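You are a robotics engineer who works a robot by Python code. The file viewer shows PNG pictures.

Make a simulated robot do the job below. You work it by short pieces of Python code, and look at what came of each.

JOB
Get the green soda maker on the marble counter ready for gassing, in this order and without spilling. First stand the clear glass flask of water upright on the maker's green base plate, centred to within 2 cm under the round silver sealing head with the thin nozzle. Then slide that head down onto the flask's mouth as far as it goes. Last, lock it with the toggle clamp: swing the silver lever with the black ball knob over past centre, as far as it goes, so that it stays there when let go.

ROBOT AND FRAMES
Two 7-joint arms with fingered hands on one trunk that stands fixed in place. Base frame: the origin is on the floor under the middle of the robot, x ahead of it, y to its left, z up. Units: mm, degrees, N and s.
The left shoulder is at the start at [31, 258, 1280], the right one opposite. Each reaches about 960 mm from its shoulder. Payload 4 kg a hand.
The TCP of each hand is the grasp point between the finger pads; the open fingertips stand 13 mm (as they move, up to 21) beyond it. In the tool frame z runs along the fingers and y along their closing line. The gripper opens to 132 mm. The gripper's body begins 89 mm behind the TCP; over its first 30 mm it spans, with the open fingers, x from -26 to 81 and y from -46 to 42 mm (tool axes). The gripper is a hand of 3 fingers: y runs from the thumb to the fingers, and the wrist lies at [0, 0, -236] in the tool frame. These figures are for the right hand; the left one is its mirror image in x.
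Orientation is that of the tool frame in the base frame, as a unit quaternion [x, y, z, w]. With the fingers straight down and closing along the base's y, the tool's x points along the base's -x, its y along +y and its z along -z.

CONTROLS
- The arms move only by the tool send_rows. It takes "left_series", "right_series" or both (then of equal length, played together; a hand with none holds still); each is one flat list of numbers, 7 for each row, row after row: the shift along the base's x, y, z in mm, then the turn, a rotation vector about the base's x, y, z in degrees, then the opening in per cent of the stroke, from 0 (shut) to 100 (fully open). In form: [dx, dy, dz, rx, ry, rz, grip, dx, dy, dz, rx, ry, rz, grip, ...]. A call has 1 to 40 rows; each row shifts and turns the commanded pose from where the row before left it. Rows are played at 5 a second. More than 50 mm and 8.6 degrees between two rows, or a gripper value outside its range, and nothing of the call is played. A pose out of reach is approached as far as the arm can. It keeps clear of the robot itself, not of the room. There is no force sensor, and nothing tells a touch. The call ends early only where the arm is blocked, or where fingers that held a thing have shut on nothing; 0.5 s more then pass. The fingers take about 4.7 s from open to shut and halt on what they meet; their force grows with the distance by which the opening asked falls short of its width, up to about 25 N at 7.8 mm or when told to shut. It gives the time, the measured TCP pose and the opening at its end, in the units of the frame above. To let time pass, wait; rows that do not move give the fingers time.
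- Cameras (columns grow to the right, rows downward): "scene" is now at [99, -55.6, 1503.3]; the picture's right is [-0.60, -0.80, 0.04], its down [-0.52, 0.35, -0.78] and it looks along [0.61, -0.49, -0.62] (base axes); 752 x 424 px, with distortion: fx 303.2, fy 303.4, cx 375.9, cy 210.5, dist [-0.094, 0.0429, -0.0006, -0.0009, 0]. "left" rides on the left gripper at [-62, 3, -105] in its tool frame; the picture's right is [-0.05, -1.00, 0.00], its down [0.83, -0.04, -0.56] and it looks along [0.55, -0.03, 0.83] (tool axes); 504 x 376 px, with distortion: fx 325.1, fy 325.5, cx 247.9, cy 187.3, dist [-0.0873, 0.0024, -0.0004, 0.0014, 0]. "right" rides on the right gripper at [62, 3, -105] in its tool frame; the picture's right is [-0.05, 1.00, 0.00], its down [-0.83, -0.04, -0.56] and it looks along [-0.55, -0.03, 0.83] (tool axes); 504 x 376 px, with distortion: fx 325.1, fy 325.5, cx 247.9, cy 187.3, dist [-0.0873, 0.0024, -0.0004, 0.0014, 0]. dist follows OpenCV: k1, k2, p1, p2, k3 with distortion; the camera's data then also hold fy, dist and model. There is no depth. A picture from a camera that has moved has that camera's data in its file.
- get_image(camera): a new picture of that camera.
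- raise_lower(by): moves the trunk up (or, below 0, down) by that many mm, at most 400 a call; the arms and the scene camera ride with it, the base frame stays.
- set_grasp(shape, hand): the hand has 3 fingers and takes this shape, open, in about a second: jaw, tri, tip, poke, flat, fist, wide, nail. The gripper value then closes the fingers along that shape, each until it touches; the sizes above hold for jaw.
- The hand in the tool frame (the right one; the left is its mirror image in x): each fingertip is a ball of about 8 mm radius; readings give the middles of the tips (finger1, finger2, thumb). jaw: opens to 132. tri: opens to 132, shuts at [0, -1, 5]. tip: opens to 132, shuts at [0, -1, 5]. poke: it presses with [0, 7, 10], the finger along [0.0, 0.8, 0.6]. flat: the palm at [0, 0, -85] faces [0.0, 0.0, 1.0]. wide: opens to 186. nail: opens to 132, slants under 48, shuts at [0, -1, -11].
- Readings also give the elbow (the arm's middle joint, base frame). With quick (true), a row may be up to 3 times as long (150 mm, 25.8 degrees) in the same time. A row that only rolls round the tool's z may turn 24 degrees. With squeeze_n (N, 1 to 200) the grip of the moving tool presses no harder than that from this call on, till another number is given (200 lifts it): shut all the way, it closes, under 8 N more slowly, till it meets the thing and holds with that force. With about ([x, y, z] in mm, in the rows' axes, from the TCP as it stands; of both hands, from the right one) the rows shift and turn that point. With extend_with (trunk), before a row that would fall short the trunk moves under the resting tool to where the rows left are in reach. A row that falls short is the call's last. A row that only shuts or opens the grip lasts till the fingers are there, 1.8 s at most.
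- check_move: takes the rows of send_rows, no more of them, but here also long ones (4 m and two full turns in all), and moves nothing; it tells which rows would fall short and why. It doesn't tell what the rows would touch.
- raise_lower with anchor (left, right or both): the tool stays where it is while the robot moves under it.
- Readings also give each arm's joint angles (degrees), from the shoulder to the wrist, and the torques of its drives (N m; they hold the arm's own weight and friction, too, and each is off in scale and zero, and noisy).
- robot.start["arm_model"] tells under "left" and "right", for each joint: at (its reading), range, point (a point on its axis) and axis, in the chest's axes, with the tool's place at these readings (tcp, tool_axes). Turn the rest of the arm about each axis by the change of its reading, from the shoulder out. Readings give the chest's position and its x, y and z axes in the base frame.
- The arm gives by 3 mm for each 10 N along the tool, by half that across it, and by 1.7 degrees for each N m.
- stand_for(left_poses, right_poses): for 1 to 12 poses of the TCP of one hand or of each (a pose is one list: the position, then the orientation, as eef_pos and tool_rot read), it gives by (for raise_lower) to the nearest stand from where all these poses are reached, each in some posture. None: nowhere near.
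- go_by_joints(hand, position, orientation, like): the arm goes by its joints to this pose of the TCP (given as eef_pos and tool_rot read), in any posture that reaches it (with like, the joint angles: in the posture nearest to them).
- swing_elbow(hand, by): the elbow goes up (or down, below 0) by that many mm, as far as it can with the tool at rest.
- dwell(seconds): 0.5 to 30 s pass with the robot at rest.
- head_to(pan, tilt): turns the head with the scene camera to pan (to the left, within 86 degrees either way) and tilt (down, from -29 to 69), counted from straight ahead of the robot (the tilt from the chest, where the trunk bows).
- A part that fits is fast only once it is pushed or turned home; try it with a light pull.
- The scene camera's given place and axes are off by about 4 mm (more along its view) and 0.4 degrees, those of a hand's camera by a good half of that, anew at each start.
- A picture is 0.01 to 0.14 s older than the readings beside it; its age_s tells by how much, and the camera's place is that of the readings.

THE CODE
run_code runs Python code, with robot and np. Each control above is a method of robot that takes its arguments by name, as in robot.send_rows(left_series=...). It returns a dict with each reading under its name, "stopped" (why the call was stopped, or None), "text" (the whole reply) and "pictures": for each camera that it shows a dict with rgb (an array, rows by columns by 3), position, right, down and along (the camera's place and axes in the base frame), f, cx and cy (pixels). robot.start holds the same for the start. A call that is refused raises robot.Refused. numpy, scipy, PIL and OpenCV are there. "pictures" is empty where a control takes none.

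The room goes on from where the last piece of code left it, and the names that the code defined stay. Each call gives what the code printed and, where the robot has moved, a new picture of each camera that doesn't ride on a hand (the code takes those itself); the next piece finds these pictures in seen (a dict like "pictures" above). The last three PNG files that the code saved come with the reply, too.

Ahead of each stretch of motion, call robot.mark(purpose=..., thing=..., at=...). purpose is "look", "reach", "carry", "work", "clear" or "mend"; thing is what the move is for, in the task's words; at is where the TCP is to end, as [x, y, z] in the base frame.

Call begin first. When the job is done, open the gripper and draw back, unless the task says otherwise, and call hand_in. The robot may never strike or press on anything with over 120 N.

Request:
begin()

```text
The code runs in /workdir/runs/start0.
clock: 0.0
left_eef_pos: [414.4, -42.1, 1431.5]
left_tool_rot: [-0.001, 1.0, 0.0, 0.0]
left_finger_gap: 131.7
left_shape: jaw
left_fingertips: [[-12.1, 73.5, 5.5], [12.6, 74.1, 5.2], [1.1, -74.8, 4.0]]
left_joint angles: [133.4, 7.6, -86.7, 61.6, -57.0, 114.5, -27.4]
left_joint torques: [17.12, 2.66, 5.82, -6.3, 0.58, 0.15, -0.27]
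left_elbow: [288.3, 270.7, 1500.0]
right_eef_pos: [311.3, -275.8, 1433.2]
right_tool_rot: [0.0, 1.0, 0.001, 0.001]
right_finger_gap: 131.9
right_shape: jaw
right_fingertips: [[12.1, 73.9, 4.9], [-12.3, 74.2, 4.7], [0.1, -75.3, 4.2]]
right_joint angles: [17.5, 144.5, 16.8, 101.6, -28.9, 103.0, 110.9]
right_joint torques: [6.07, 6.77, 4.94, -7.36, 0.86, 0.0, 0.03]
right_elbow: [-8.3, -447.6, 1560.5]
trunk travel left (down, up): [-308.0, 154.0]
chest position: [-6.7, -2.5, 1280.3]
chest axes: [[0.9979, 0.0005, -0.0644], [-0.0004, 1.0, 0.0013], [0.0644, -0.0012, 0.9979]]
head pan, tilt: [-37.2, 35.6]
at 0 s; pictures: scene
```

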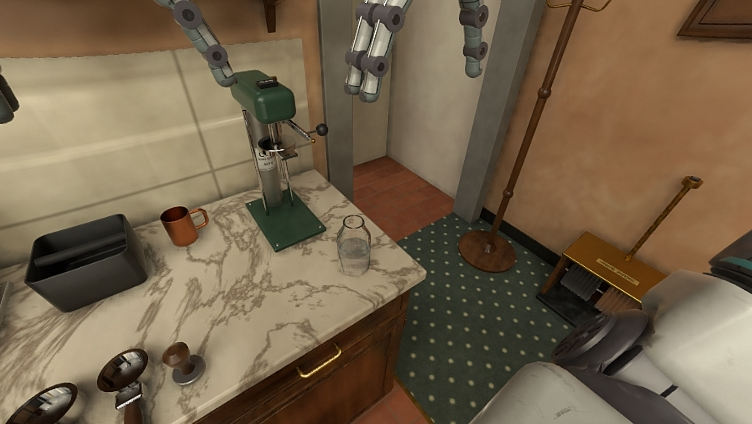

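```python
from PIL import Image
import cv2, json
print(robot.start.keys())
print(robot.start['arm_model'])
def save(im,name,scale=1,crop=None):
    a=im['rgb'] if isinstance(im,dict) else im
    a=np.asarray(a).astype(np.uint8)
    if crop: a=a[crop[1]:crop[3],crop[0]:crop[2]]
    I=Image.fromarray(a)
    if scale!=1: I=I.resize((int(I.width*scale),int(I.height*scale)),Image.BICUBIC)
    I.save(name)
s0=robot.get_image(camera='scene')
print(s0.keys())
S0=s0['pictures']['scene']
print({k:v for k,v in S0.items() if k!='rgb'})
L0=robot.get_image(camera='left')['pictures']['left']
R0=robot.get_image(camera='right')['pictures']['right']
for p in (L0,R0): print({k:v for k,v in p.items() if k!='rgb'})
save(S0,'a.png',5,(210,50,410,290))
save(L0,'b.png',2); save(R0,'c.png',2)
```

```text
dict_keys(['stopped', 'text', 'clock', 'left_eef_pos', 'left_tool_rot', 'left_finger_gap', 'left_shape', 'left_fingertips', 'left_joint angles', 'left_joint torques', 'left_elbow', 'right_eef_pos', 'right_tool_rot', 'right_finger_gap', 'right_shape', 'right_fingertips', 'right_joint angles', 'right_joint torques', 'right_elbow', 'trunk travel left (down, up)', 'chest position', 'chest axes', 'head pan, tilt', 'pictures', 'arm_model'])
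{'left': {'at': [133.37, 7.63, -86.66, 61.59, -56.97, 114.48, -27.36], 'range': [[-66.0, 170.0], [-23.0, 147.0], [-147.0, 147.0], [2.0, 144.0], [-164.0, 164.0], [-115.0, 115.0], [-172.0, 172.0]], 'point': [[37.1, 186.3, 0.5], [37.1, 259.8, 0.4], [110.3, 273.4, 69.9], [283.0, 274.0, 236.3], [348.7, 196.4, 306.0], [390.1, -37.9, 414.5], [393.8, -38.0, 359.6]], 'axis': [[-0.0001, -1.0, 0.0013], [-0.6884, 0.001, 0.7253], [-0.7189, -0.1336, -0.6821], [0.6928, -0.0587, -0.7187], [-0.3913, 0.8066, -0.4431], [0.8855, 0.4611, 0.0575], [-0.066, 0.0023, 0.9978]], 'slides': [False, False, False, False, False, False, False], 'tcp': [405.7, -38.4, 178.7], 'tool_axes': [[-0.9978, -0.0017, -0.066], [-0.0016, 1.0, -0.0025], [0.066, -0.0023, -0.9978]]}, 'right': {'at': [17.55, 144.52, 16.76, 101.57, -28.87, 102.99, 110.9], 'range': [[-66.0, 170.0], [-23.0, 147.0], [-147.0, 147.0], [2.0, 144.0], [-164.0, 164.0], [-115.0, 115.0], [-172.0, 172.0]], 'point': [[37.0, -183.0, 1.0], [37.0, -256.6, 1.1], [11.8, -315.6, 80.2], [-19.8, -445.9, 279.0], [84.5, -421.0, 339.8], [287.6, -272.4, 410.4], [291.3, -272.4, 355.5]], 'axis': [[-0.0001, -1.0, 0.0013], [-0.9528, -0.0003, -0.3037], [-0.2474, -0.5794, 0.7766], [-0.4434, 0.7803, 0.441], [0.8936, 0.3466, 0.2851], [-0.3547, 0.9347, -0.0247], [0.067, -0.0009, -0.9977]], 'slides': [False, False, False, False, False, False, False], 'tcp': [303.5, -272.6, 174.6], 'tool_axes': [[-0.9977, 0.0013, -0.0671], [0.0014, 1.0, -0.0008], [0.067, -0.0009, -0.9977]]}}
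dict_keys(['stopped', 'text', 'taken', 'pictures'])
{'position': array([  99. ,  -55.6, 1503.3]), 'right': array([-0.6032, -0.7967,  0.0379]), 'down': array([-0.5151,  0.3528, -0.7812]), 'along': array([ 0.609 , -0.4907, -0.6231]), 'f': 303.2, 'cx': 375.9, 'cy': 210.5, 'fy': 303.4, 'dist': array([-0.094 ,  0.0429, -0.0006, -0.0009,  0.    ]), 'model': 'radial', 'age_s': 0.044}
{'position': array([ 476. ,  -38.3, 1536.6]), 'right': array([ 0.0545, -0.9985, -0.001 ]), 'down': array([-0.8306, -0.0458,  0.555 ]), 'along': array([-0.5543, -0.0294, -0.8318]), 'f': 325.1, 'cx': 247.9, 'cy': 187.3, 'fy': 325.5, 'dist': array([-0.0873,  0.0024, -0.0004,  0.0014,  0.    ]), 'model': 'radial', 'age_s': 0.025}
{'position': array([ 247.8, -271.9, 1539.5]), 'right': array([0.0538, 0.9986, 0.0023]), 'down': array([ 0.8304, -0.0459,  0.5554]), 'along': array([ 0.5547, -0.028 , -0.8316]), 'f': 325.1, 'cx': 247.9, 'cy': 187.3, 'fy': 325.5, 'dist': array([-0.0873,  0.0024, -0.0004,  0.0014,  0.    ]), 'model': 'radial', 'age_s': 0.041}
at 0 s; pictures: a.png, b.png, c.png
```

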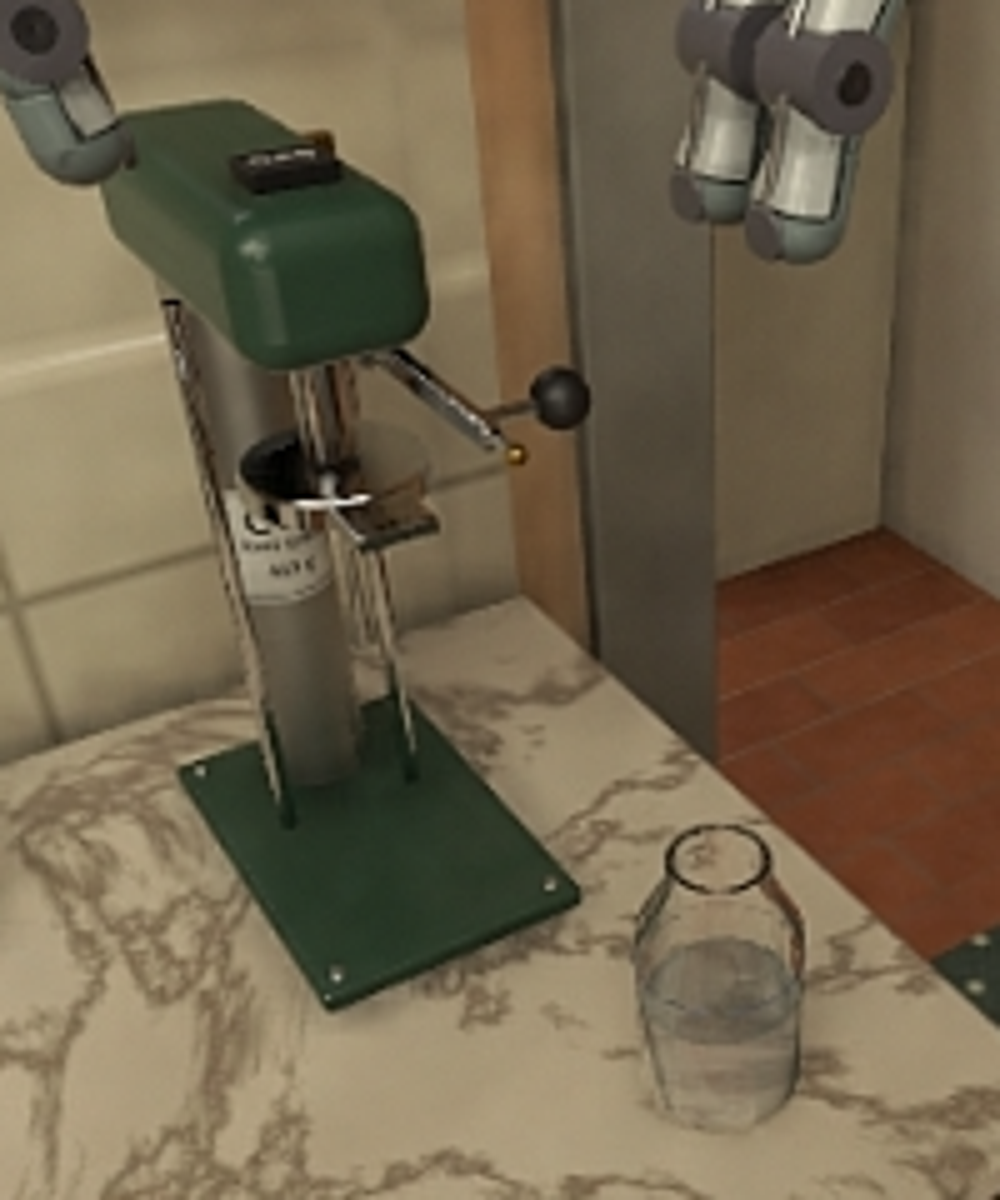

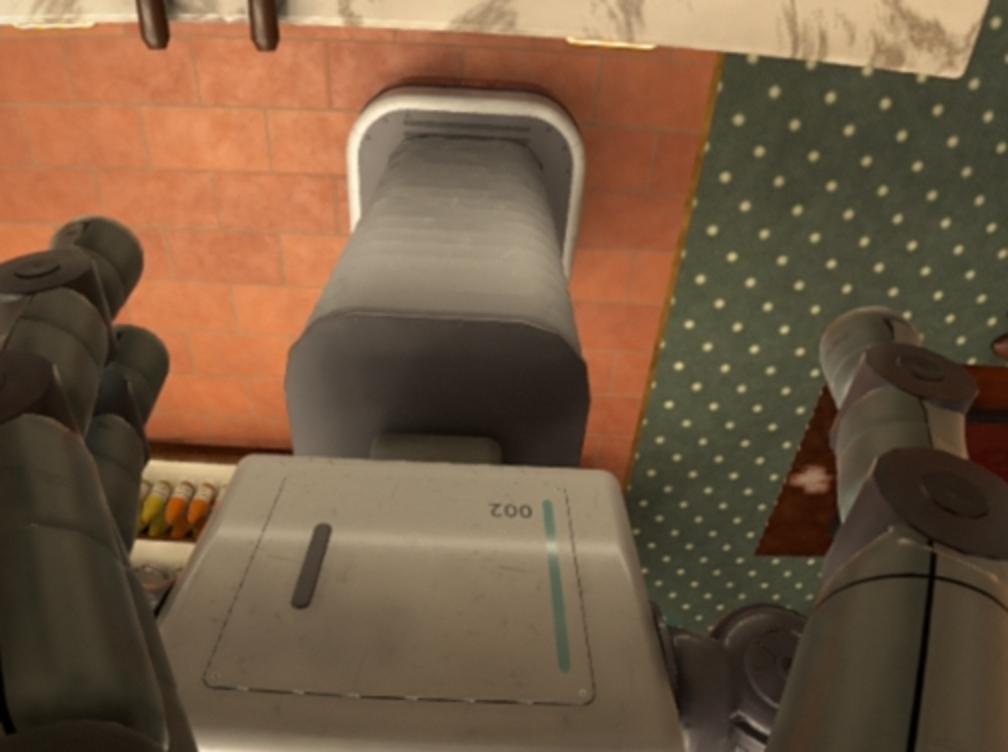

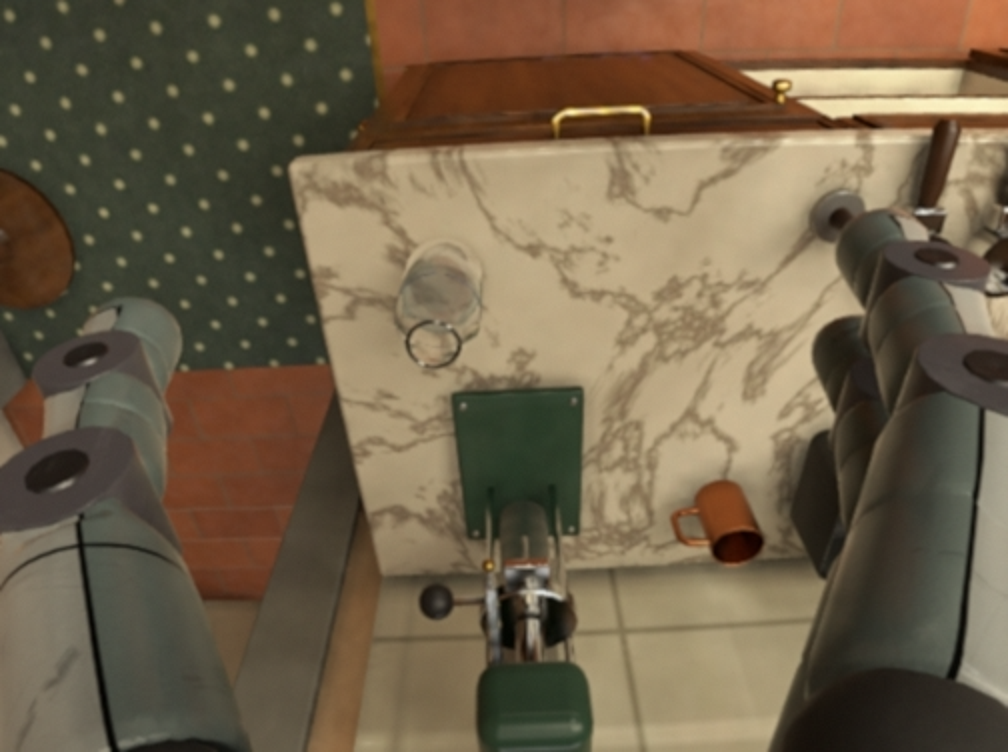

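```python
from PIL import ImageDraw
from scipy.spatial.transform import Rotation as Rot
np.set_printoptions(precision=1,suppress=True,linewidth=150)
def K(p): return np.array([[p['f'],0,p['cx']],[0,p.get('fy',p['f']),p['cy']],[0,0,1.]])
def Rm(p): return np.array([p['right'],p['down'],p['along']],float)
def ray(p,uv):
    n=cv2.undistortPointsIter(np.array([[uv]],float),K(p),np.array(p['dist'],float),None,None,(cv2.TERM_CRITERIA_COUNT|cv2.TERM_CRITERIA_EPS,100,1e-9))[0,0]
    d=Rm(p).T@np.array([n[0],n[1],1.]); return np.array(p['position'],float),d/np.linalg.norm(d)
def proj(p,X):
    X=np.atleast_2d(np.array(X,float)); c=(X-p['position'])@Rm(p).T
    uv,_=cv2.projectPoints(c,np.zeros(3),np.zeros(3),K(p),np.array(p['dist'],float)); return uv[:,0]
def tri(*obs):
    A=np.zeros((3,3));b=np.zeros(3);rs=[]
    for p,uv in obs:
        o,d=ray(p,uv);M=np.eye(3)-np.outer(d,d);A+=M;b+=M@o;rs.append((o,M))
    X=np.linalg.solve(A,b); return X,[round(float(np.linalg.norm(M@(X-o))),1) for o,M in rs]
def onz(p,uv,z):
    o,d=ray(p,uv); return o+d*(z-o[2])/d[2]
def zoom(p,name,crop,scale,pts=None,step=10,lines=None,gain=1):
    a=np.asarray(p['rgb']).astype(np.float32)[crop[1]:crop[3],crop[0]:crop[2]]
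    a=(255*(a/255)**(1/gain)).astype(np.uint8)
    I=Image.fromarray(a).resize((a.shape[1]*scale,a.shape[0]*scale),Image.BICUBIC)
    D=ImageDraw.Draw(I)
    f=lambda u,v:((u-crop[0]+.5)*scale,(v-crop[1]+.5)*scale)
    for u in range(-(-crop[0]//step)*step,crop[2],step):
        x,_=f(u,0);D.line([(x,0),(x,8)],fill='cyan');D.text((x+2,8),str(u),fill='cyan')
    for v in range(-(-crop[1]//step)*step,crop[3],step):
        _,y=f(0,v);D.line([(0,y),(8,y)],fill='cyan');D.text((10,y-5),str(v),fill='cyan')
    if pts is not None:
        for u,v in proj(p,pts):
            x,y=f(u,v);D.ellipse([x-2,y-2,x+2,y+2],fill='red')
    if lines is not None:
        for l in lines:
            D.line([f(u,v) for u,v in proj(p,l)],fill='magenta')
    I.save(name)
def avgimg(cam,n=6):
    ps=[robot.get_image(camera=cam)['pictures'][cam] for i in range(n)]
    p=dict(ps[-1]);p['rgb']=np.mean([q['rgb'].astype(float) for q in ps],0);return p
S0=avgimg('scene');R0=avgimg('right')
zoom(S0,'a.png',(225,60,345,190),8,gain=1.3)
zoom(S0,'b.png',(235,180,385,290),7,gain=1.3)
zoom(R0,'c.png',(180,110,320,376),5,gain=1.3)
```

```text
at 0 s; pictures: a.png, b.png, c.png
```

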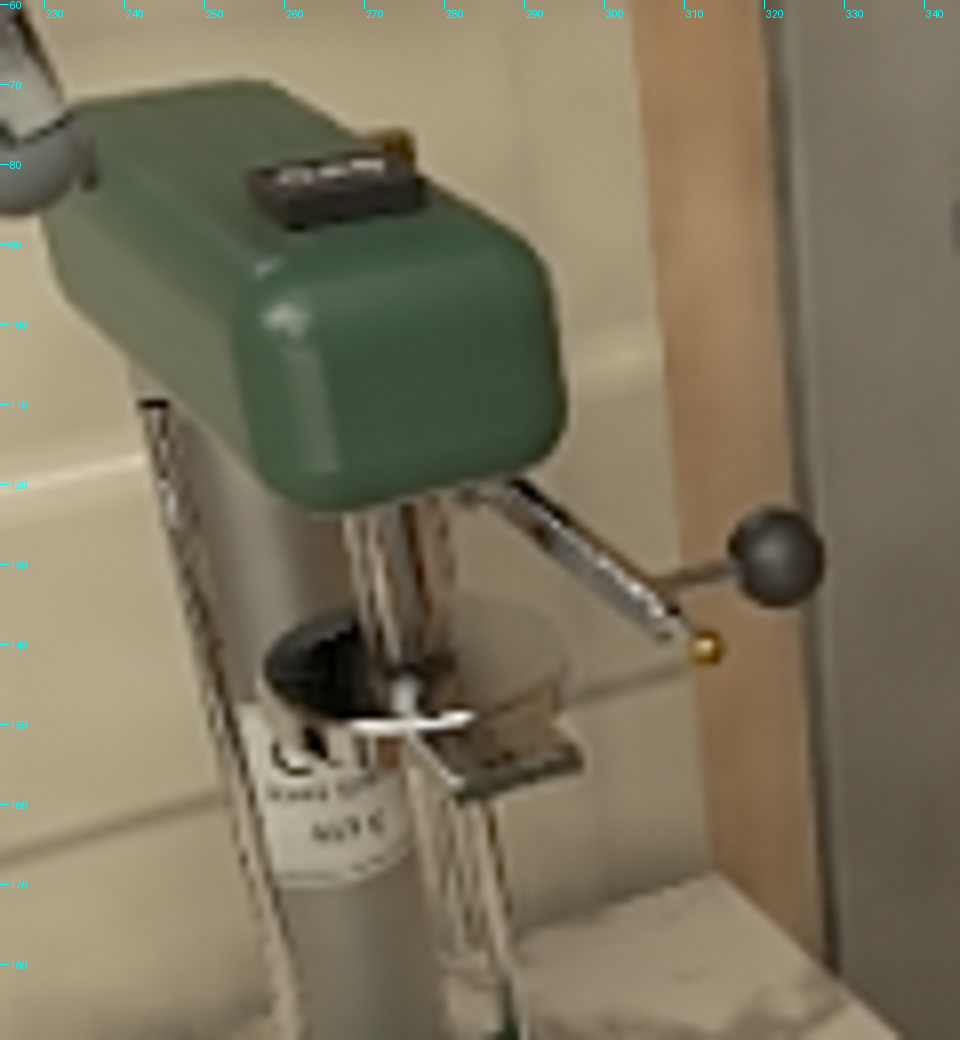

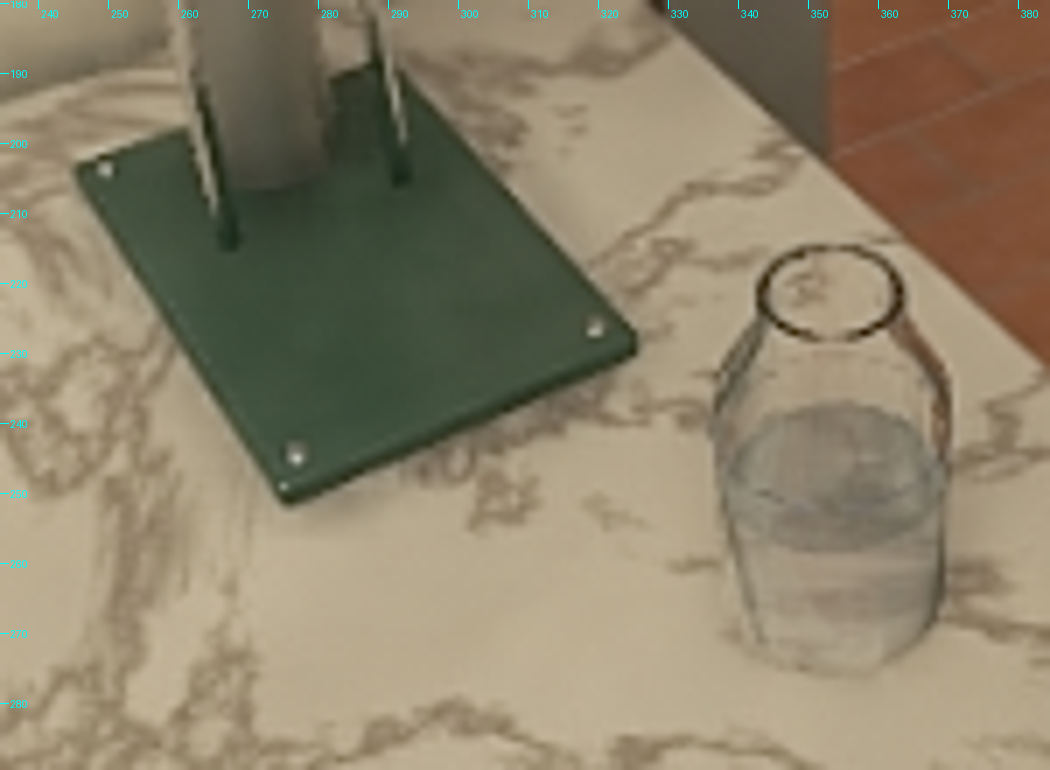

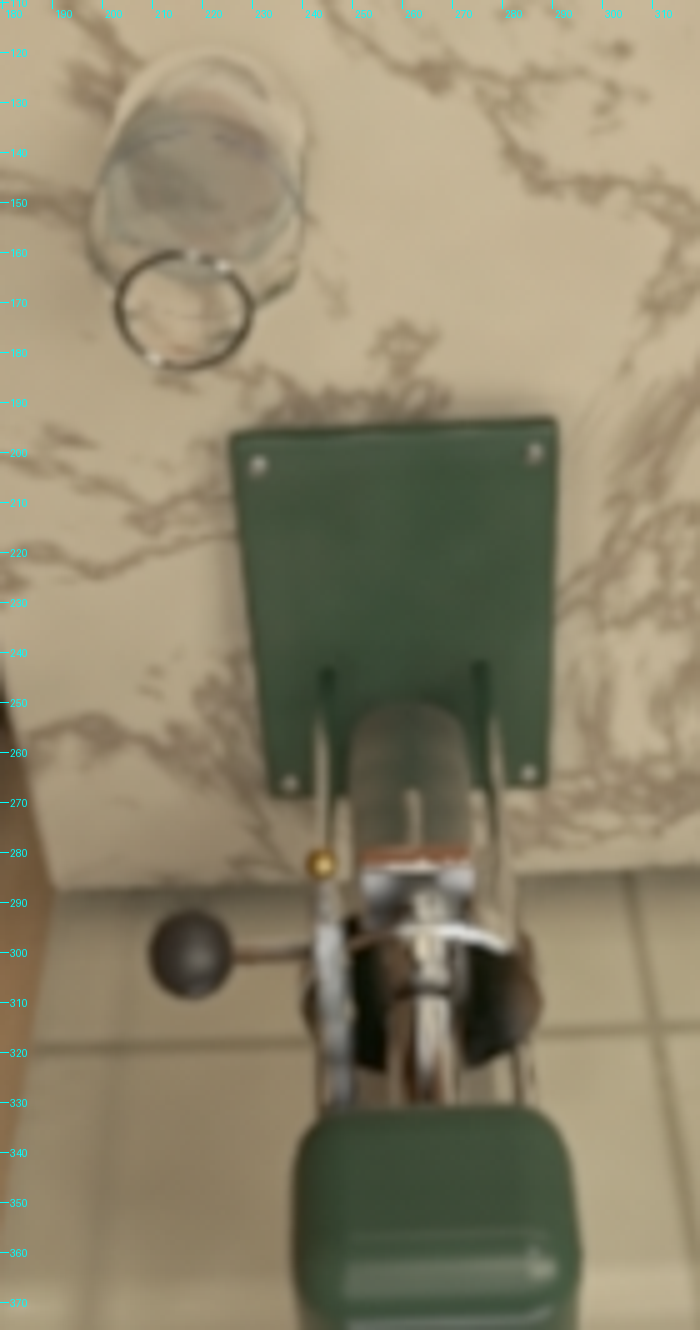

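```python
sa=lambda x,y:(225+x/8-.5,60+y/8-.5)
sb=lambda x,y:(235+x/7-.5,180+y/7-.5)
rc=lambda x,y:(180+x/5-.5,110+y/5-.5)
C={'screwFL':(sb(296,455),rc(535,453)),'screwFR':(sb(596,326),rc(258,464)),'screwBL':(sb(105,169),rc(529,773)),
'mouth':(sb(830,292),rc(184,309)),'knob':(sa(777,557),rc(191,954)),'gold':(sa(704,648),rc(321,864)),
'rodL':(sb(229,247),rc(480,664)),'rodR':(sb(402,183),rc(327,671)),
'tabL':(sa(459,787),rc(472,868)),'tabR':(sa(579,752),rc(361,871)),
'disc':(sa(415,660),rc(423,1003)),'cornerFL':(sb(283,488),rc(556,421)),'cornerFR':(sb(637,338),rc(231,437)),
'nozzle':(sa(472,955),rc(413,792)),'stem':(sa(645,592),rc(328,953))}
P={}
for k,(a,b) in C.items():
    P[k],e=tri((S0,a),(R0,b));print(k,P[k],e)
print(tri((S0,(426,273)),(R0,(146,81))))
```

```text
screwFL [ 697.  -204.9  926.4] [0.5, 0.5]
screwFR [ 695.7 -334.   927.6] [0.1, 0.1]
screwBL [ 909.5 -205.2  928.7] [0.2, 0.2]
mouth [ 533.1 -340.9 1057.4] [0.1, 0.1]
knob [ 647.6 -338.  1236.2] [0.8, 0.8]
gold [ 610.3 -297.  1235.4] [0.6, 0.6]
rodL [ 830.3 -231.1  925.7] [0.2, 0.2]
rodR [ 829.1 -310.   926.8] [0.8, 0.8]
tabL [ 679.3 -252.1 1180. ] [2.1, 2.1]
tabR [ 681.6 -288.9 1178.2] [1.6, 1.6]
disc [ 748.6 -269.7 1184.1] [0.9, 0.9]
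cornerFL [ 680.6 -194.5  927.2] [1.2, 1.2]
cornerFR [ 681.5 -345.2  925.6] [0.3, 0.3]
nozzle [ 747.4 -270.2 1083.4] [2.3, 2.3]
stem [ 645.5 -297.7 1237.8] [1.8, 1.8]
(array([ 411.2, -481.4,  899.7]), [1.0, 1.0])
at 0 s; pictures: none, as the robot has not moved
```

```python
def warp(p,xs,ys,z):
    X,Y=np.meshgrid(xs,ys,indexing='ij');pts=np.c_[X.ravel(),Y.ravel(),np.full(X.size,z)]
    uv=proj(p,pts).reshape(X.shape+(2,)).astype(np.float32)
    return cv2.remap(np.asarray(p['rgb']).astype(np.float32),uv[...,0],uv[...,1],cv2.INTER_CUBIC)
def ncc(a,b):
    a=a.mean(2);b=b.mean(2);a=a-cv2.GaussianBlur(a,(0,0),10);b=b-cv2.GaussianBlur(b,(0,0),10);return (a*b).sum()/np.sqrt((a*a).sum()*(b*b).sum())
for xs,ys in [((440,660),(-260,-100)),((440,660),(-100,50)),((700,900),(-170,-70)),((430,480),(-450,-300)),((700,850),(-470,-390))]:
    xs=np.arange(*xs,2.);ys=np.arange(*ys,2.)
    r=[(round(ncc(warp(S0,xs,ys,z),warp(R0,xs,ys,z)),3),z) for z in np.arange(890,930,1.)]
    print(max(r))
def circ(c,r,z,n=48):
    t=np.linspace(0,2*np.pi,n);return np.c_[c[0]+r*np.cos(t),c[1]+r*np.sin(t),np.full(n,z)]
c=P['mouth']
ls=[circ(c,24,1057),circ(c,41,915),circ(c,41,1010),circ(c,41,980),circ((749,-270),45,1184),circ((749,-270),41,926),np.array([[749,-270,926],[749,-270,1300]])]
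zoom(S0,'a.png',(235,120,385,290),6,lines=ls)
zoom(R0,'b.png',(180,110,320,376),5,lines=ls)
```

```text
(np.float32(0.957), np.float64(910.0))
(np.float32(0.957), np.float64(912.0))
(np.float32(0.945), np.float64(914.0))
(np.float32(0.963), np.float64(907.0))
(np.float32(0.781), np.float64(910.0))
at 0 s; pictures: a.png, b.png
```

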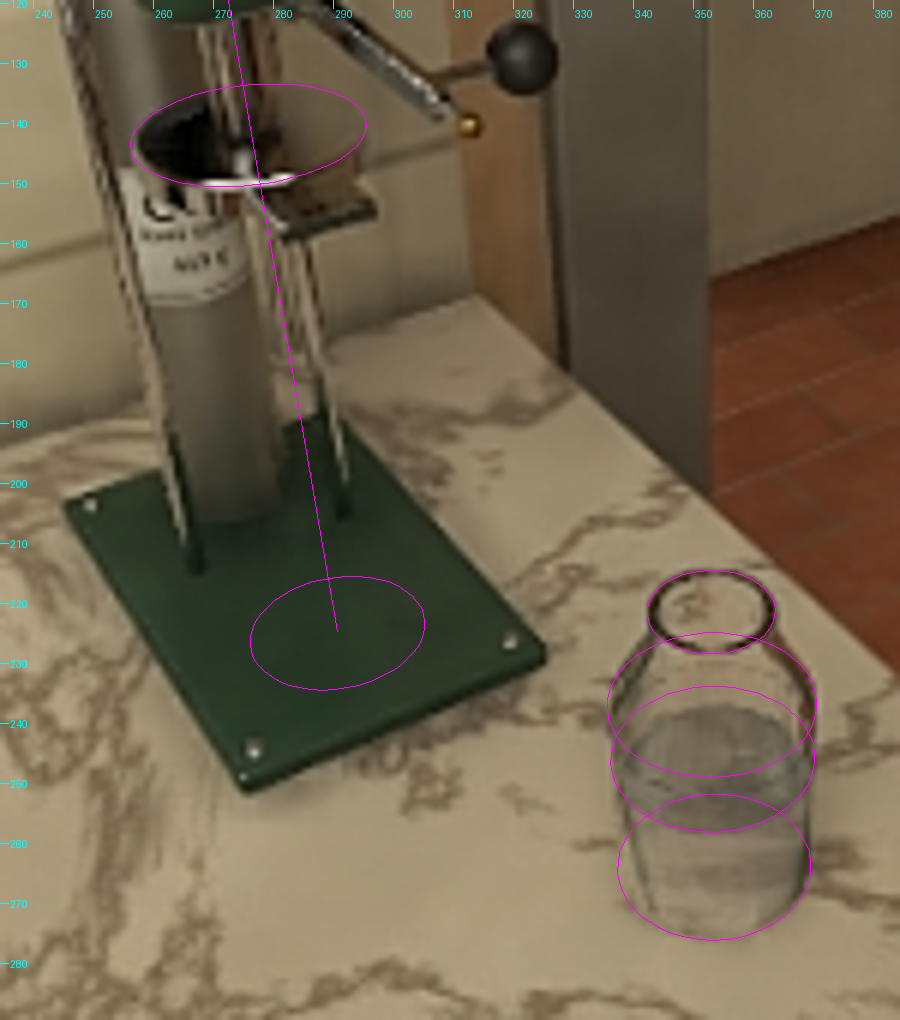

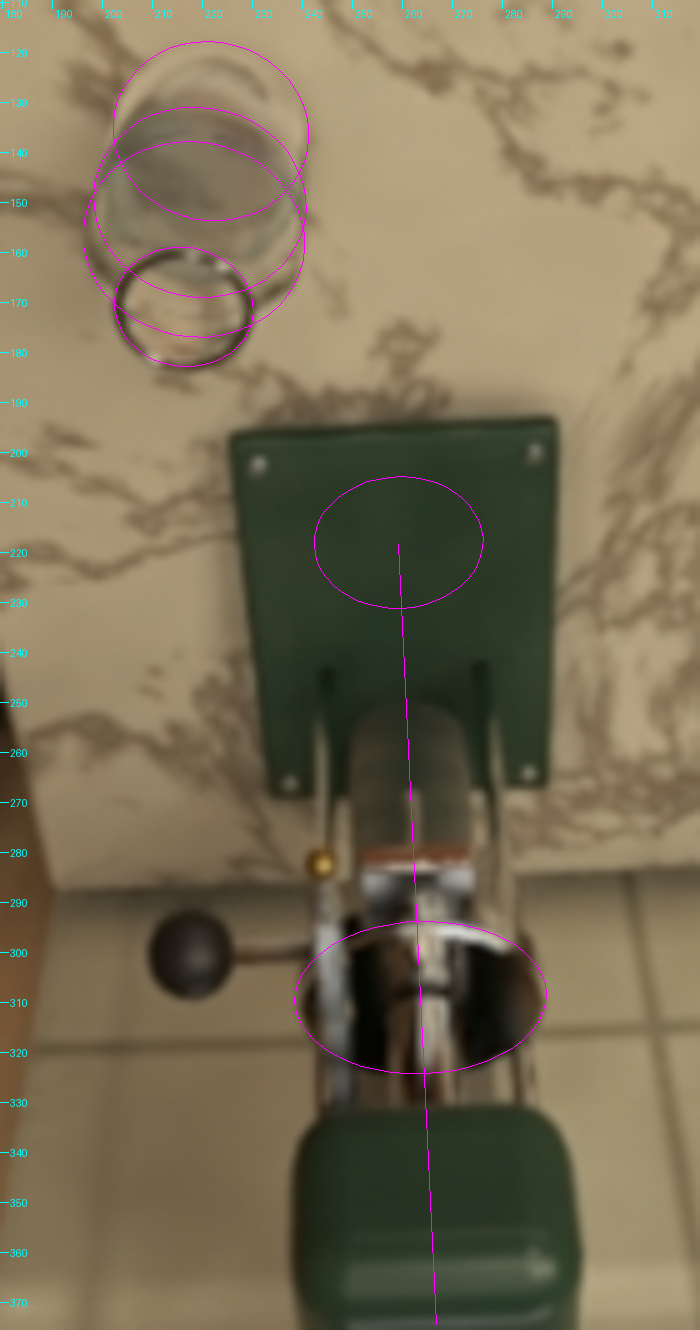

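```python
from scipy.optimize import least_squares
AM=robot.start['arm_model']; st=robot.start
def fk(hand,q,st,full=False):
    m=AM[hand];T=np.eye(4);pts=[]
    for i in range(7):
        p=np.array(m['point'][i]);a=np.array(m['axis'][i]);a=a/np.linalg.norm(a)
        pts.append((T@np.r_[p,1])[:3])
        R=Rot.from_rotvec(a*np.radians(q[i]-m['at'][i])).as_matrix()
        A=np.eye(4);A[:3,:3]=R;A[:3,3]=p-R@p;T=T@A
    Cx=np.array(st['chest axes']).T;c=np.array(st['chest position'])
    pos=Cx@(T@np.r_[m['tcp'],1])[:3]+c;Rr=Cx@T[:3,:3]@np.array(m['tool_axes']).T
    if full: return pos,Rr,np.array(pts)@Cx.T+c
    return pos,Rr
print(fk('right',st['right_joint angles'],st,True))
def ori(yaw,pitch,roll=0):
    # tool z: heading yaw, pitch down; roll 0 = tool x up
    B=np.array([[0,0,1],[0,-1,0],[1,0,0.]])
    return Rot.from_euler('ZY',[yaw,pitch],degrees=True)*Rot.from_matrix(B)*Rot.from_euler('z',roll,degrees=True)
def iks(hand,pos,R,st,n=40,seed=0):
    rg=np.array(AM[hand]['range']);rs=np.random.RandomState(seed);out=[]
    def f(q):
        p,M=fk(hand,q,st);return np.r_[p-pos,300*(Rot.from_matrix(M)*R.inv()).as_rotvec()]
    for i in range(n):
        s=least_squares(f,rs.uniform(rg[:,0],rg[:,1]),bounds=(rg[:,0],rg[:,1]),max_nfev=60)
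        if s.cost<1: out.append((s.x,fk(hand,s.x,st,True)[2][3]))
    return out
for q,e in sorted(iks('right',np.array([533,-341,980.]),ori(15,15),st,25),key=lambda t:t[1][2]): print(q,e)
def rows_to(p0,R0_,p1,R1,g,n=None,vs=45,va=8):
    dp=np.array(p1,float)-p0;rv=np.degrees((R1*R0_.inv()).as_rotvec())
    if n is None:n=max(1,int(np.ceil(max(np.linalg.norm(dp)/vs,np.linalg.norm(rv)/va))))
    return [list(dp/n)+list(rv/n)+[g] for i in range(n)]
flat=lambda r:[float(x) for y in r for x in y]
p0=np.array(st['right_eef_pos']);Rs=Rot.from_quat(st['right_tool_rot'])
for yaw in (15,-10):
    r=rows_to(p0,Rs,[440,-366,1010],ori(yaw,15),100);print(len(r),np.array(r[0]))
    print(robot.check_move(right_series=flat(r))['text'])
```

```text
(array([ 307.5, -275.1, 1434.3]), array([[-1.,  0.,  0.],
       [ 0.,  1., -0.],
       [-0., -0., -1.]]), array([[  30.4, -185.5, 1278.7],
       [  30.4, -259.1, 1278.7],
       [  10.4, -318.2, 1359.2],
       [  -8.1, -448.8, 1559.4],
       [ 100. , -423.9, 1613.3],
       [ 307. , -275. , 1670.6],
       [ 307.1, -275. , 1615.6]]))
[ -6.8 -11.3  20.8 131.   41.  -57.9  46.3] [  -1.1 -203.6  943.7]
[ -2.7 -18.   25.  130.9  40.  -63.4  40.5] [  23.1 -166.7  950.5]
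[   2.9  -23.    44.   115.4 -126.1   67.4 -164.2] [  49.4 -146.9  957.2]
[-17.1  13.2   9.3 130.6  37.7 -38.1  69.7] [ -56.6 -341.6  959.4]
[-20.7  26.2   4.  129.3  28.9 -27.9  87.3] [ -65.6 -411.   988.9]
[-24.2  47.5  -4.2 121.9 -13.  -13.4 143.5] [ -49.4 -507.9 1059.6]
[-24.5  54.   -5.1 118.1 -35.2 -10.9 171.2] [ -36.9 -532.  1085.6]
[ -24.5   58.3   -5.5  116.2  -48.   -10.8 -172. ] [ -26.9 -546.6 1104.4]
[ -23.9   68.1   -7.9  114.3  -65.3  -14.2 -146. ] [  -1.9 -572.6 1148.4]
[-23.9  79.4   1.3 127.8 160.1  22.5   1.5] [  30.1 -593.  1209.4]
[   5.4   85.2  -44.   114.   -70.1  -26.5 -126.8] [  54.8 -595.6 1229.2]
[ 28.5  88.1 -55.9 129.6 149.1  29.5  18.5] [  62.4 -597.5 1252. ]
[ 60.9  88.2 -88.8 129.7 148.2  30.3  20. ] [  66.2 -597.5 1256.6]
[ 102.3   85.1 -144.   114.   -69.3  -32.  -121.7] [  81.1 -595.8 1260.6]
[104.7 -23.  132.5 121.6 -14.5 -98.7 -42.9] [ 350.1 -147.8 1320. ]
22 [  5.8  -4.1 -19.2   4.6   0.6  -6.  100. ]
right hand would fall short: row 21, 22 (row 21: joint 3 at its end (1 is at the shoulder); short by 18.0 mm and 7.0 degrees; another posture of the arm reaches the last pose; with extend_with the robot looks for a place from which the rows are in reach)
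right fingertips at the last pose, as now bent (base frame): [[464.0, -434.0, 1023.0], [458.0, -436.0, 1000.0], [422.0, -292.0, 1012.0]]
22 [  5.8  -4.1 -19.2  -4.8   0.4   6.2 100. ]
right hand would fall short: row 15, 16, 17, 18, 19, 20, 21, 22 (row 15: joint 2, 4 at its end (1 is at the shoulder); short by 13.0 mm and 5.0 degrees; another posture of the arm reaches the last pose; with extend_with the robot looks for a place from which the rows are in reach)
right fingertips at the last pose, as now bent (base frame): [[432.0, -439.0, 1023.0], [426.0, -438.0, 1000.0], [454.0, -292.0, 1012.0]]
at 0 s; pictures: scene
```

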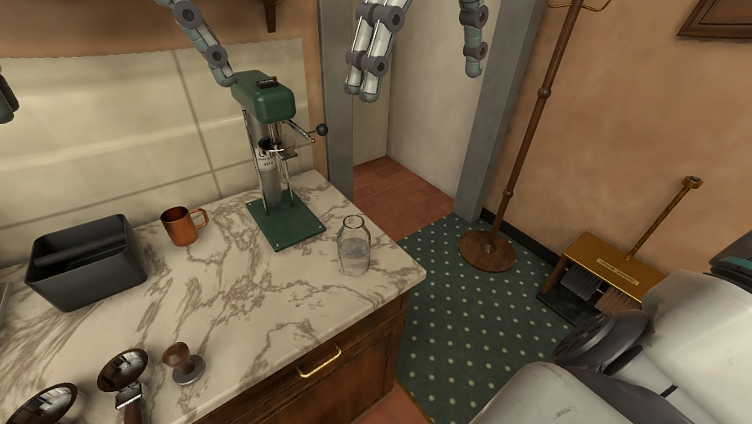

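```python
ax=np.array([[749,-270,z] for z in range(1070,1200,10)])
zoom(S0,'a.png',(265,145,305,190),22,pts=ax,step=5)
zoom(R0,'b.png',(235,255,295,340),13,pts=ax,step=5)
def ony(p,uv,y):
    o,d=ray(p,uv); return o+d*(y-o[1])/d[1]
for y in (-270,-297,-310): print(ony(S0,sa(392,145),y))
print(ony(S0,sa(495,480),-297),ony(S0,sa(670,625),-297),ony(R0,rc(340,1100),-297))
print(ony(S0,sa(335,175),-270))
zoom(S0,'c.png',(265,215,335,260),14,pts=[[681,-194.5,z] for z in (910,915,920,925)]+[[681,-345,z] for z in (910,915,920,925)],step=5)
```

```text
[ 701.2 -270.  1339.3]
[ 777.  -297.  1318.7]
[ 813.6 -310.  1308.7]
[ 734.7 -297.  1236.9] [ 627.9 -297.  1234.3] [ 712.1 -297.  1245.7]
[ 747.1 -270.  1321.6]
at 0 s; pictures: a.png, b.png, c.png
```

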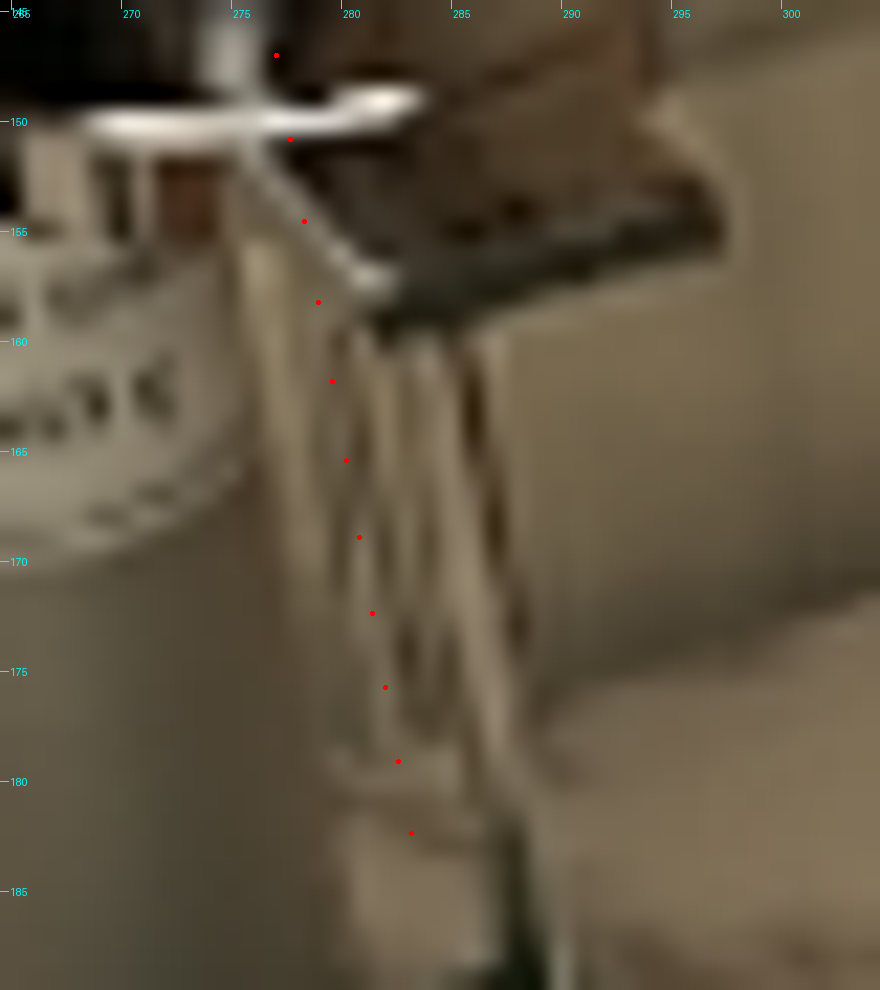

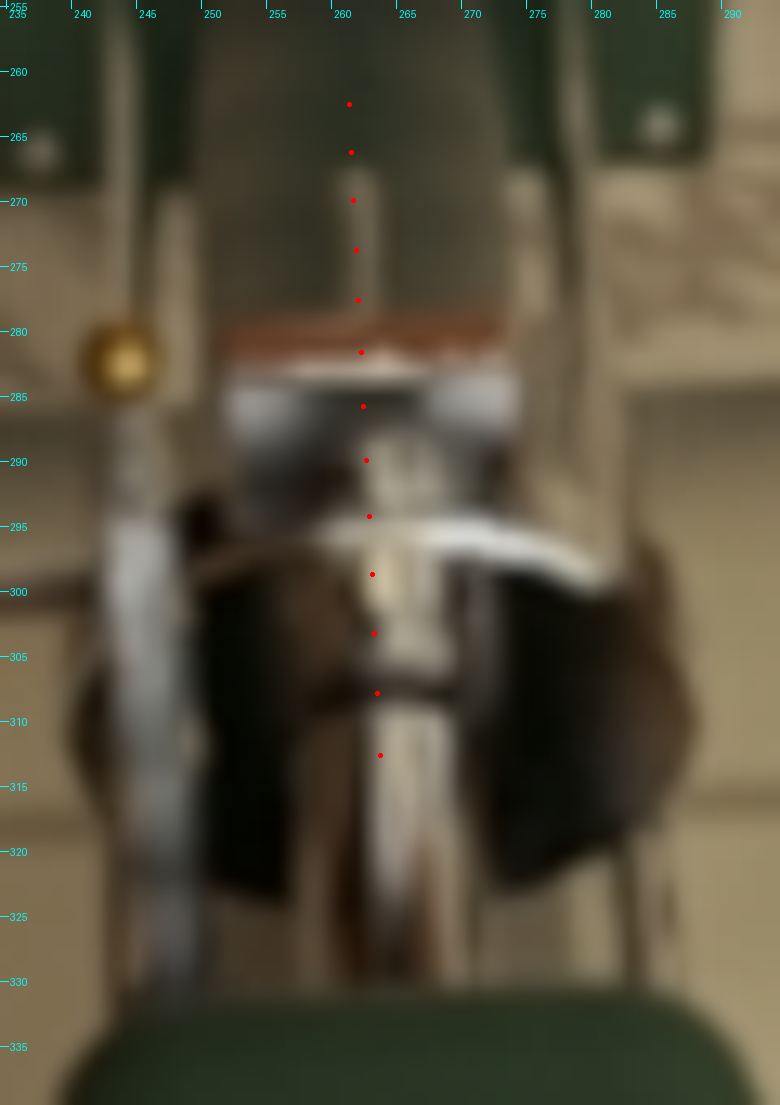

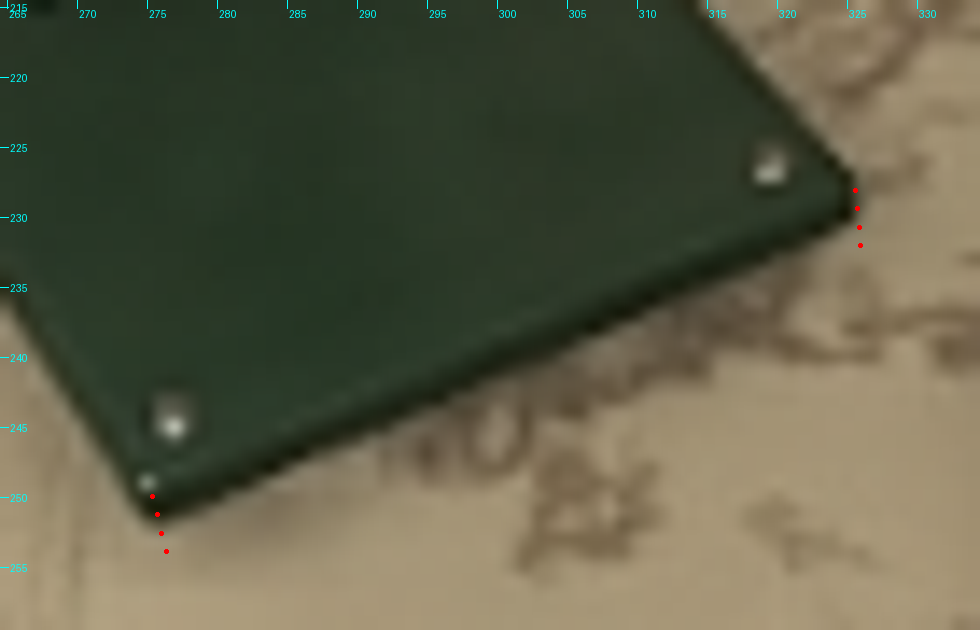

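```python
def ik_near(hand,pos,R,st,q0,w=0.02):
    rg=np.array(AM[hand]['range']);q0=np.array(q0,float)
    def f(q):
        p,M=fk(hand,q,st);return np.r_[p-pos,300*(Rot.from_matrix(M)*R.inv()).as_rotvec(),w*(q-q0)]
    s=least_squares(f,np.clip(q0,rg[:,0]+.1,rg[:,1]-.1),bounds=(rg[:,0],rg[:,1]));return s.x,np.linalg.norm(s.fun[:6])
q0=np.array(st['right_joint angles'])
G=np.array([533,-341,980.])
for yaw,pitch in ((25,15),(30,15),(30,20),(35,15)):
    R=ori(yaw,pitch);pre=G-R.apply([0,0,95])+[0,0,15]
    print(yaw,pitch,pre)
    for X in (pre,G,np.array([749,-270,992.])):
        q,e=ik_near('right',X,R,st,[-22,40,0,126,10,-20,110]);print('  ',q,round(e,1),fk('right',q,st,True)[2][[3,5]].ravel())
R=ori(30,15);pre=G-R.apply([0,0,95])+[0,0,15]
q1,e=ik_near('right',pre,R,st,[-22,40,0,126,10,-20,110])
for t in np.linspace(0,1,11):
    p,M,J=fk('right',q0+(q1-q0)*t,st,True);print(round(t,1),p,M[:,2],J[3],J[5])
```

```text
25 15 [ 449.8 -379.8 1019.6]
   [-60.8  55.8  27.4 133.5  17.1   2.5 122.4] 0.0 [-118.7 -548.1 1176.   242.9 -476.2 1080.8]
   [-26.   55.2  -1.3 123.3  21.2  -6.8 114.7] 0.0 [ -38.  -537.4 1093.9  326.1 -437.5 1041.2]
   [ 26.8  35.8 -28.5  93.   41.9 -22.5  89.8] 0.0 [ 168.3 -445.3 1028.5  542.1 -366.5 1053.2]
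30 15 [ 453.5 -386.9 1019.6]
   [-65.7  61.2  31.8 127.9   9.8  11.4 132.9] 0.0 [ -99.2 -564.8 1200.8  255.8 -501.  1080.8]
   [-26.8  63.6  -2.8 120.6  22.2   0.8 118.6] 0.0 [ -19.3 -562.6 1131.3  335.3 -455.1 1041.2]
   [ 27.3  34.5 -23.5  92.1  59.8 -27.4  70.2] 0.0 [ 172.5 -441.  1027.7  551.3 -384.1 1053.3]
30 20 [ 455.7 -385.6 1027.5]
   [-35.9  36.1  33.3 138.1  80.4 -41.7  58.1] 0.0 [-117.1 -473.1 1057.9  263.4 -496.7 1108.4]
   [-27.8  68.   -1.4 122.8  26.   -4.3 118.9] 0.0 [  -9.  -573.8 1153.3  340.7 -452.  1060.9]
   [ 28.5  33.2 -22.5  92.4  55.1 -34.6  73.9] 0.0 [ 179.5 -435.  1027.5  556.7 -381.  1072.9]
35 15 [ 457.8 -393.6 1019.6]
   [-66.   64.4  33.4 121.6   0.8  19.7 143.1] 0.0 [ -83.2 -572.8 1208.2  270.8 -524.5 1080.8]
   [-26.1  70.7  -5.6 117.3  21.    8.6 123.4] 0.0 [   1.  -578.6 1163.2  346.  -471.9 1041.2]
   [ 27.2  28.  -13.5  89.2  69.5 -38.5  53. ] 0.0 [ 180.  -412.2 1013.2  562.  -400.9 1053.3]
0.0 [ 307.5 -275.1 1434.3] [ 0. -0. -1.] [  -8.1 -448.8 1559.4] [ 307.  -275.  1670.6]
0.1 [ 343.1 -246.8 1389. ] [-0.   0.2 -1. ] [  35.7 -487.  1532.2] [ 353.8 -303.9 1618. ]
0.2 [ 369.5 -218.8 1351.8] [-0.1  0.5 -0.9] [  70.4 -520.6 1493.8] [ 390.6 -331.7 1558.3]
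0.3 [ 391.9 -196.5 1323. ] [-0.1  0.7 -0.7] [  93.3 -548.9 1447.1] [ 416.2 -358.6 1493.3]
0.4 [ 414.5 -184.7 1299.4] [-0.1  0.8 -0.5] [ 102.4 -571.2 1395.6] [ 429.6 -384.3 1425. ]
0.5 [ 438.9 -186.5 1275.5] [ 0.   0.9 -0.3] [  97.  -587.2 1343.5] [ 430.3 -408.7 1355.8]
0.6 [ 463.4 -203.4 1245.7] [ 0.2  1.  -0.2] [  77.3 -596.5 1294.8] [ 418.2 -431.4 1288.1]
0.7 [ 483.7 -234.8 1205.2] [ 0.4  0.9 -0.1] [  45.  -598.8 1253.4] [ 393.5 -452.4 1224.3]
0.8 [ 493.1 -278.4 1152.4] [ 0.6  0.8 -0.1] [   2.5 -594.3 1222.4] [ 357.1 -471.2 1167. ]
0.9 [ 484.9 -330.6 1088.9] [ 0.7  0.7 -0.1] [ -46.9 -582.8 1204.5] [ 310.6 -487.5 1118.5]
1.0 [ 453.5 -386.9 1019.6] [ 0.8  0.5 -0.3] [ -99.2 -564.8 1200.8] [ 255.8 -501.  1080.8]
at 0 s; pictures: none, as the robot has not moved
```

```python
W=np.array([485,-369,1150.]);RW=ori(30,5)
for like in ([-10,45,0,128,10,-10,110],[-5,35,5,130,30,-20,90],[-20,60,0,126,10,0,120]):
    q1,e=ik_near('right',W,RW,st,like);print(q1,e,fk('right',q1,st,True)[2][3])
for q,e in sorted(iks('right',W,RW,st,25),key=lambda t:t[1][2]): print(q,e)
```

```text
[-25.3  34.7  35.7 141.5  84.7 -40.1  62.4] 0.02922771344659705 [ -76.6 -467.5 1030.9]
[-21.4  30.3  35.  141.5  82.9 -45.1  61.7] 0.018239896748179264 [ -66.1 -446.2 1010.4]
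[-62.   61.8  42.1 133.3   8.4   9.2 144.2] 0.02231021903148652 [ -89.  -568.4 1198.8]
[  -8.3   17.7   37.   120.6  -90.5   61.  -142.6] [ -10.4 -380.6  962.7]
[  25.8  -19.1   49.4  140.    56.1 -105.3   43.1] [ 173.5 -170.3  982.2]
[  28.9  -21.    51.3  139.8   54.  -108.    41.4] [ 187.4 -160.2  992.6]
[-19.1  27.6  34.8 141.5  81.8 -48.4  61.2] [ -58.5 -432.2  998.6]
[  32.3  -22.9   53.4  139.6   51.7 -110.8   39.5] [ 201.8 -150.3 1004.7]
[ -19.8   32.    33.1  121.   -78.5   44.6 -144.7] [ -56.  -453.6 1012.2]
[-65.8  62.8  45.5 135.5  20.9   8.1 132.8] [ -88.4 -571.3 1210.3]
[-66.   62.1  61.4 140.4 118.9  -7.8  47. ] [ -90.2 -572.2 1217.6]
[  91.3  113.3 -110.2  141.1   72.1    9.5   90.7] [ -77.  -582.7 1272.1]
[  82.   112.5 -101.6  141.4   78.4   12.3   86.6] [ -70.1 -584.6 1292.8]
[  76.4  110.6  -85.   126.9 -153.1  -15.1  -30.8] [ -54.8 -588.  1308. ]
[  60.4  110.6  -73.8  124.4 -137.2  -19.9  -45.1] [ -40.7 -587.7 1335.7]
[  48.5  111.4  -65.5  123.2 -128.1  -23.7  -52.7] [ -28.9 -585.7 1356.8]
[ 33.3 116.2 -60.8 141.6  91.5  30.2  82.8] [ -18.3 -575.9 1395. ]
[   6.5  124.2  -40.7  120.9 -101.5  -44.7  -69.4] [  45.4 -551.4 1453.6]
[128.8  -7.9 141.  139.2 132.3 114.8 109.8] [ 321.6 -231.9 1454. ]
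[ 127.7   -6.7  126.1  123.5  -49.4 -113.8  -50.7] [ 322.4 -244.7 1454.2]
[170.   39.5 145.1 141.1 103.1  63.1  87.7] [ 114.5 -488.9 1516.2]
[170.   39.2 145.1 141.3 103.2  63.2  87.7] [ 114.7 -487.7 1517.2]
at 0 s; pictures: none, as the robot has not moved
```

```python
W=np.array([512,-353,1140.]);RW=ori(30,6)
q1,e=ik_near('right',W,RW,st,[-15,38,25,135,70,-30,75]);print(q1,e)
for t in np.linspace(0,1,11):
    p,M,J=fk('right',q0+(q1-q0)*t,st,True);print(round(t,1),p,M[:,2],J[3],J[5],p+75*M[:,1],p-75*M[:,1])
print(robot.stand_for(right_poses=[list(W)+list(RW.as_quat()),list(G)+list(ori(30,15).as_quat()),[749,-270,992]+list(ori(20,15).as_quat())])['text'])
```

```text
[-22.2  39.4  27.9 139.2  77.3 -35.6  67.9] 0.00376961494158399
0.0 [ 307.5 -275.1 1434.3] [ 0. -0. -1.] [  -8.1 -448.8 1559.4] [ 307.  -275.  1670.6] [ 307.5 -200.1 1434.3] [ 307.5 -350.1 1434.3]
0.1 [ 334.8 -219.7 1423.8] [ 0.   0.4 -0.9] [  18.  -496.6 1523. ] [ 327.8 -315.2 1639.8] [ 322.6 -151.9 1453.3] [ 347.1 -287.6 1394.2]
0.2 [ 356.7 -178.7 1445.2] [ 0.   0.7 -0.7] [  39.7 -536.6 1476.6] [ 346.8 -354.6 1602.6] [ 339.1 -129.5 1499. ] [ 374.3 -227.9 1391.3]
0.3 [ 383.9 -168.7 1484.3] [ 0.1  0.9 -0.3] [  55.1 -567.5 1422.1] [ 362.8 -392.1 1558.5] [ 367.1 -144.2 1553.2] [ 400.6 -193.1 1415.4]
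0.4 [ 422.2 -194.5 1518.6] [0.2 1.  0. ] [  62.8 -588.2 1362. ] [ 374.7 -425.7 1507.4] [ 410.2 -195.6 1592.6] [ 434.1 -193.3 1444.5]
0.5 [ 469.5 -248.  1526.1] [0.4 0.9 0.3] [  62. -598. 1299.] [ 380.9 -453.6 1450.5] [ 464.4 -271.9 1597.1] [ 474.6 -224.1 1455.2]
0.6 [ 516.9 -311.9 1494.1] [0.6 0.7 0.4] [  52.5 -596.7 1236. ] [ 380.4 -474.2 1389.8] [ 519.5 -354.  1556.1] [ 514.3 -269.8 1432.1]
0.7 [ 552.3 -365.9 1423.1] [0.8 0.5 0.4] [  34.8 -584.2 1176. ] [ 372.6 -486.3 1327.8] [ 563.1 -421.3 1472.5] [ 541.4 -310.6 1373.7]
0.8 [ 565.4 -393.9 1326.5] [0.9 0.4 0.2] [   9.9 -561.1 1121.6] [ 357.4 -489.4 1267.7] [ 585.  -457.7 1360.8] [ 545.9 -330.2 1292.3]
0.9 [ 551.5 -388.6 1225.2] [0.9 0.4 0.1] [ -20.5 -527.9 1075.1] [ 335.6 -483.8 1212.4] [ 580.1 -455.8 1242.6] [ 523.  -321.5 1207.7]
1.0 [ 512. -353. 1140.] [ 0.9  0.5 -0.1] [ -54.4 -485.9 1038.6] [ 308.5 -470.5 1164.8] [ 549.5 -418.  1140. ] [ 474.5 -288.  1140. ]
by: 0.0
at 0 s; pictures: scene
```

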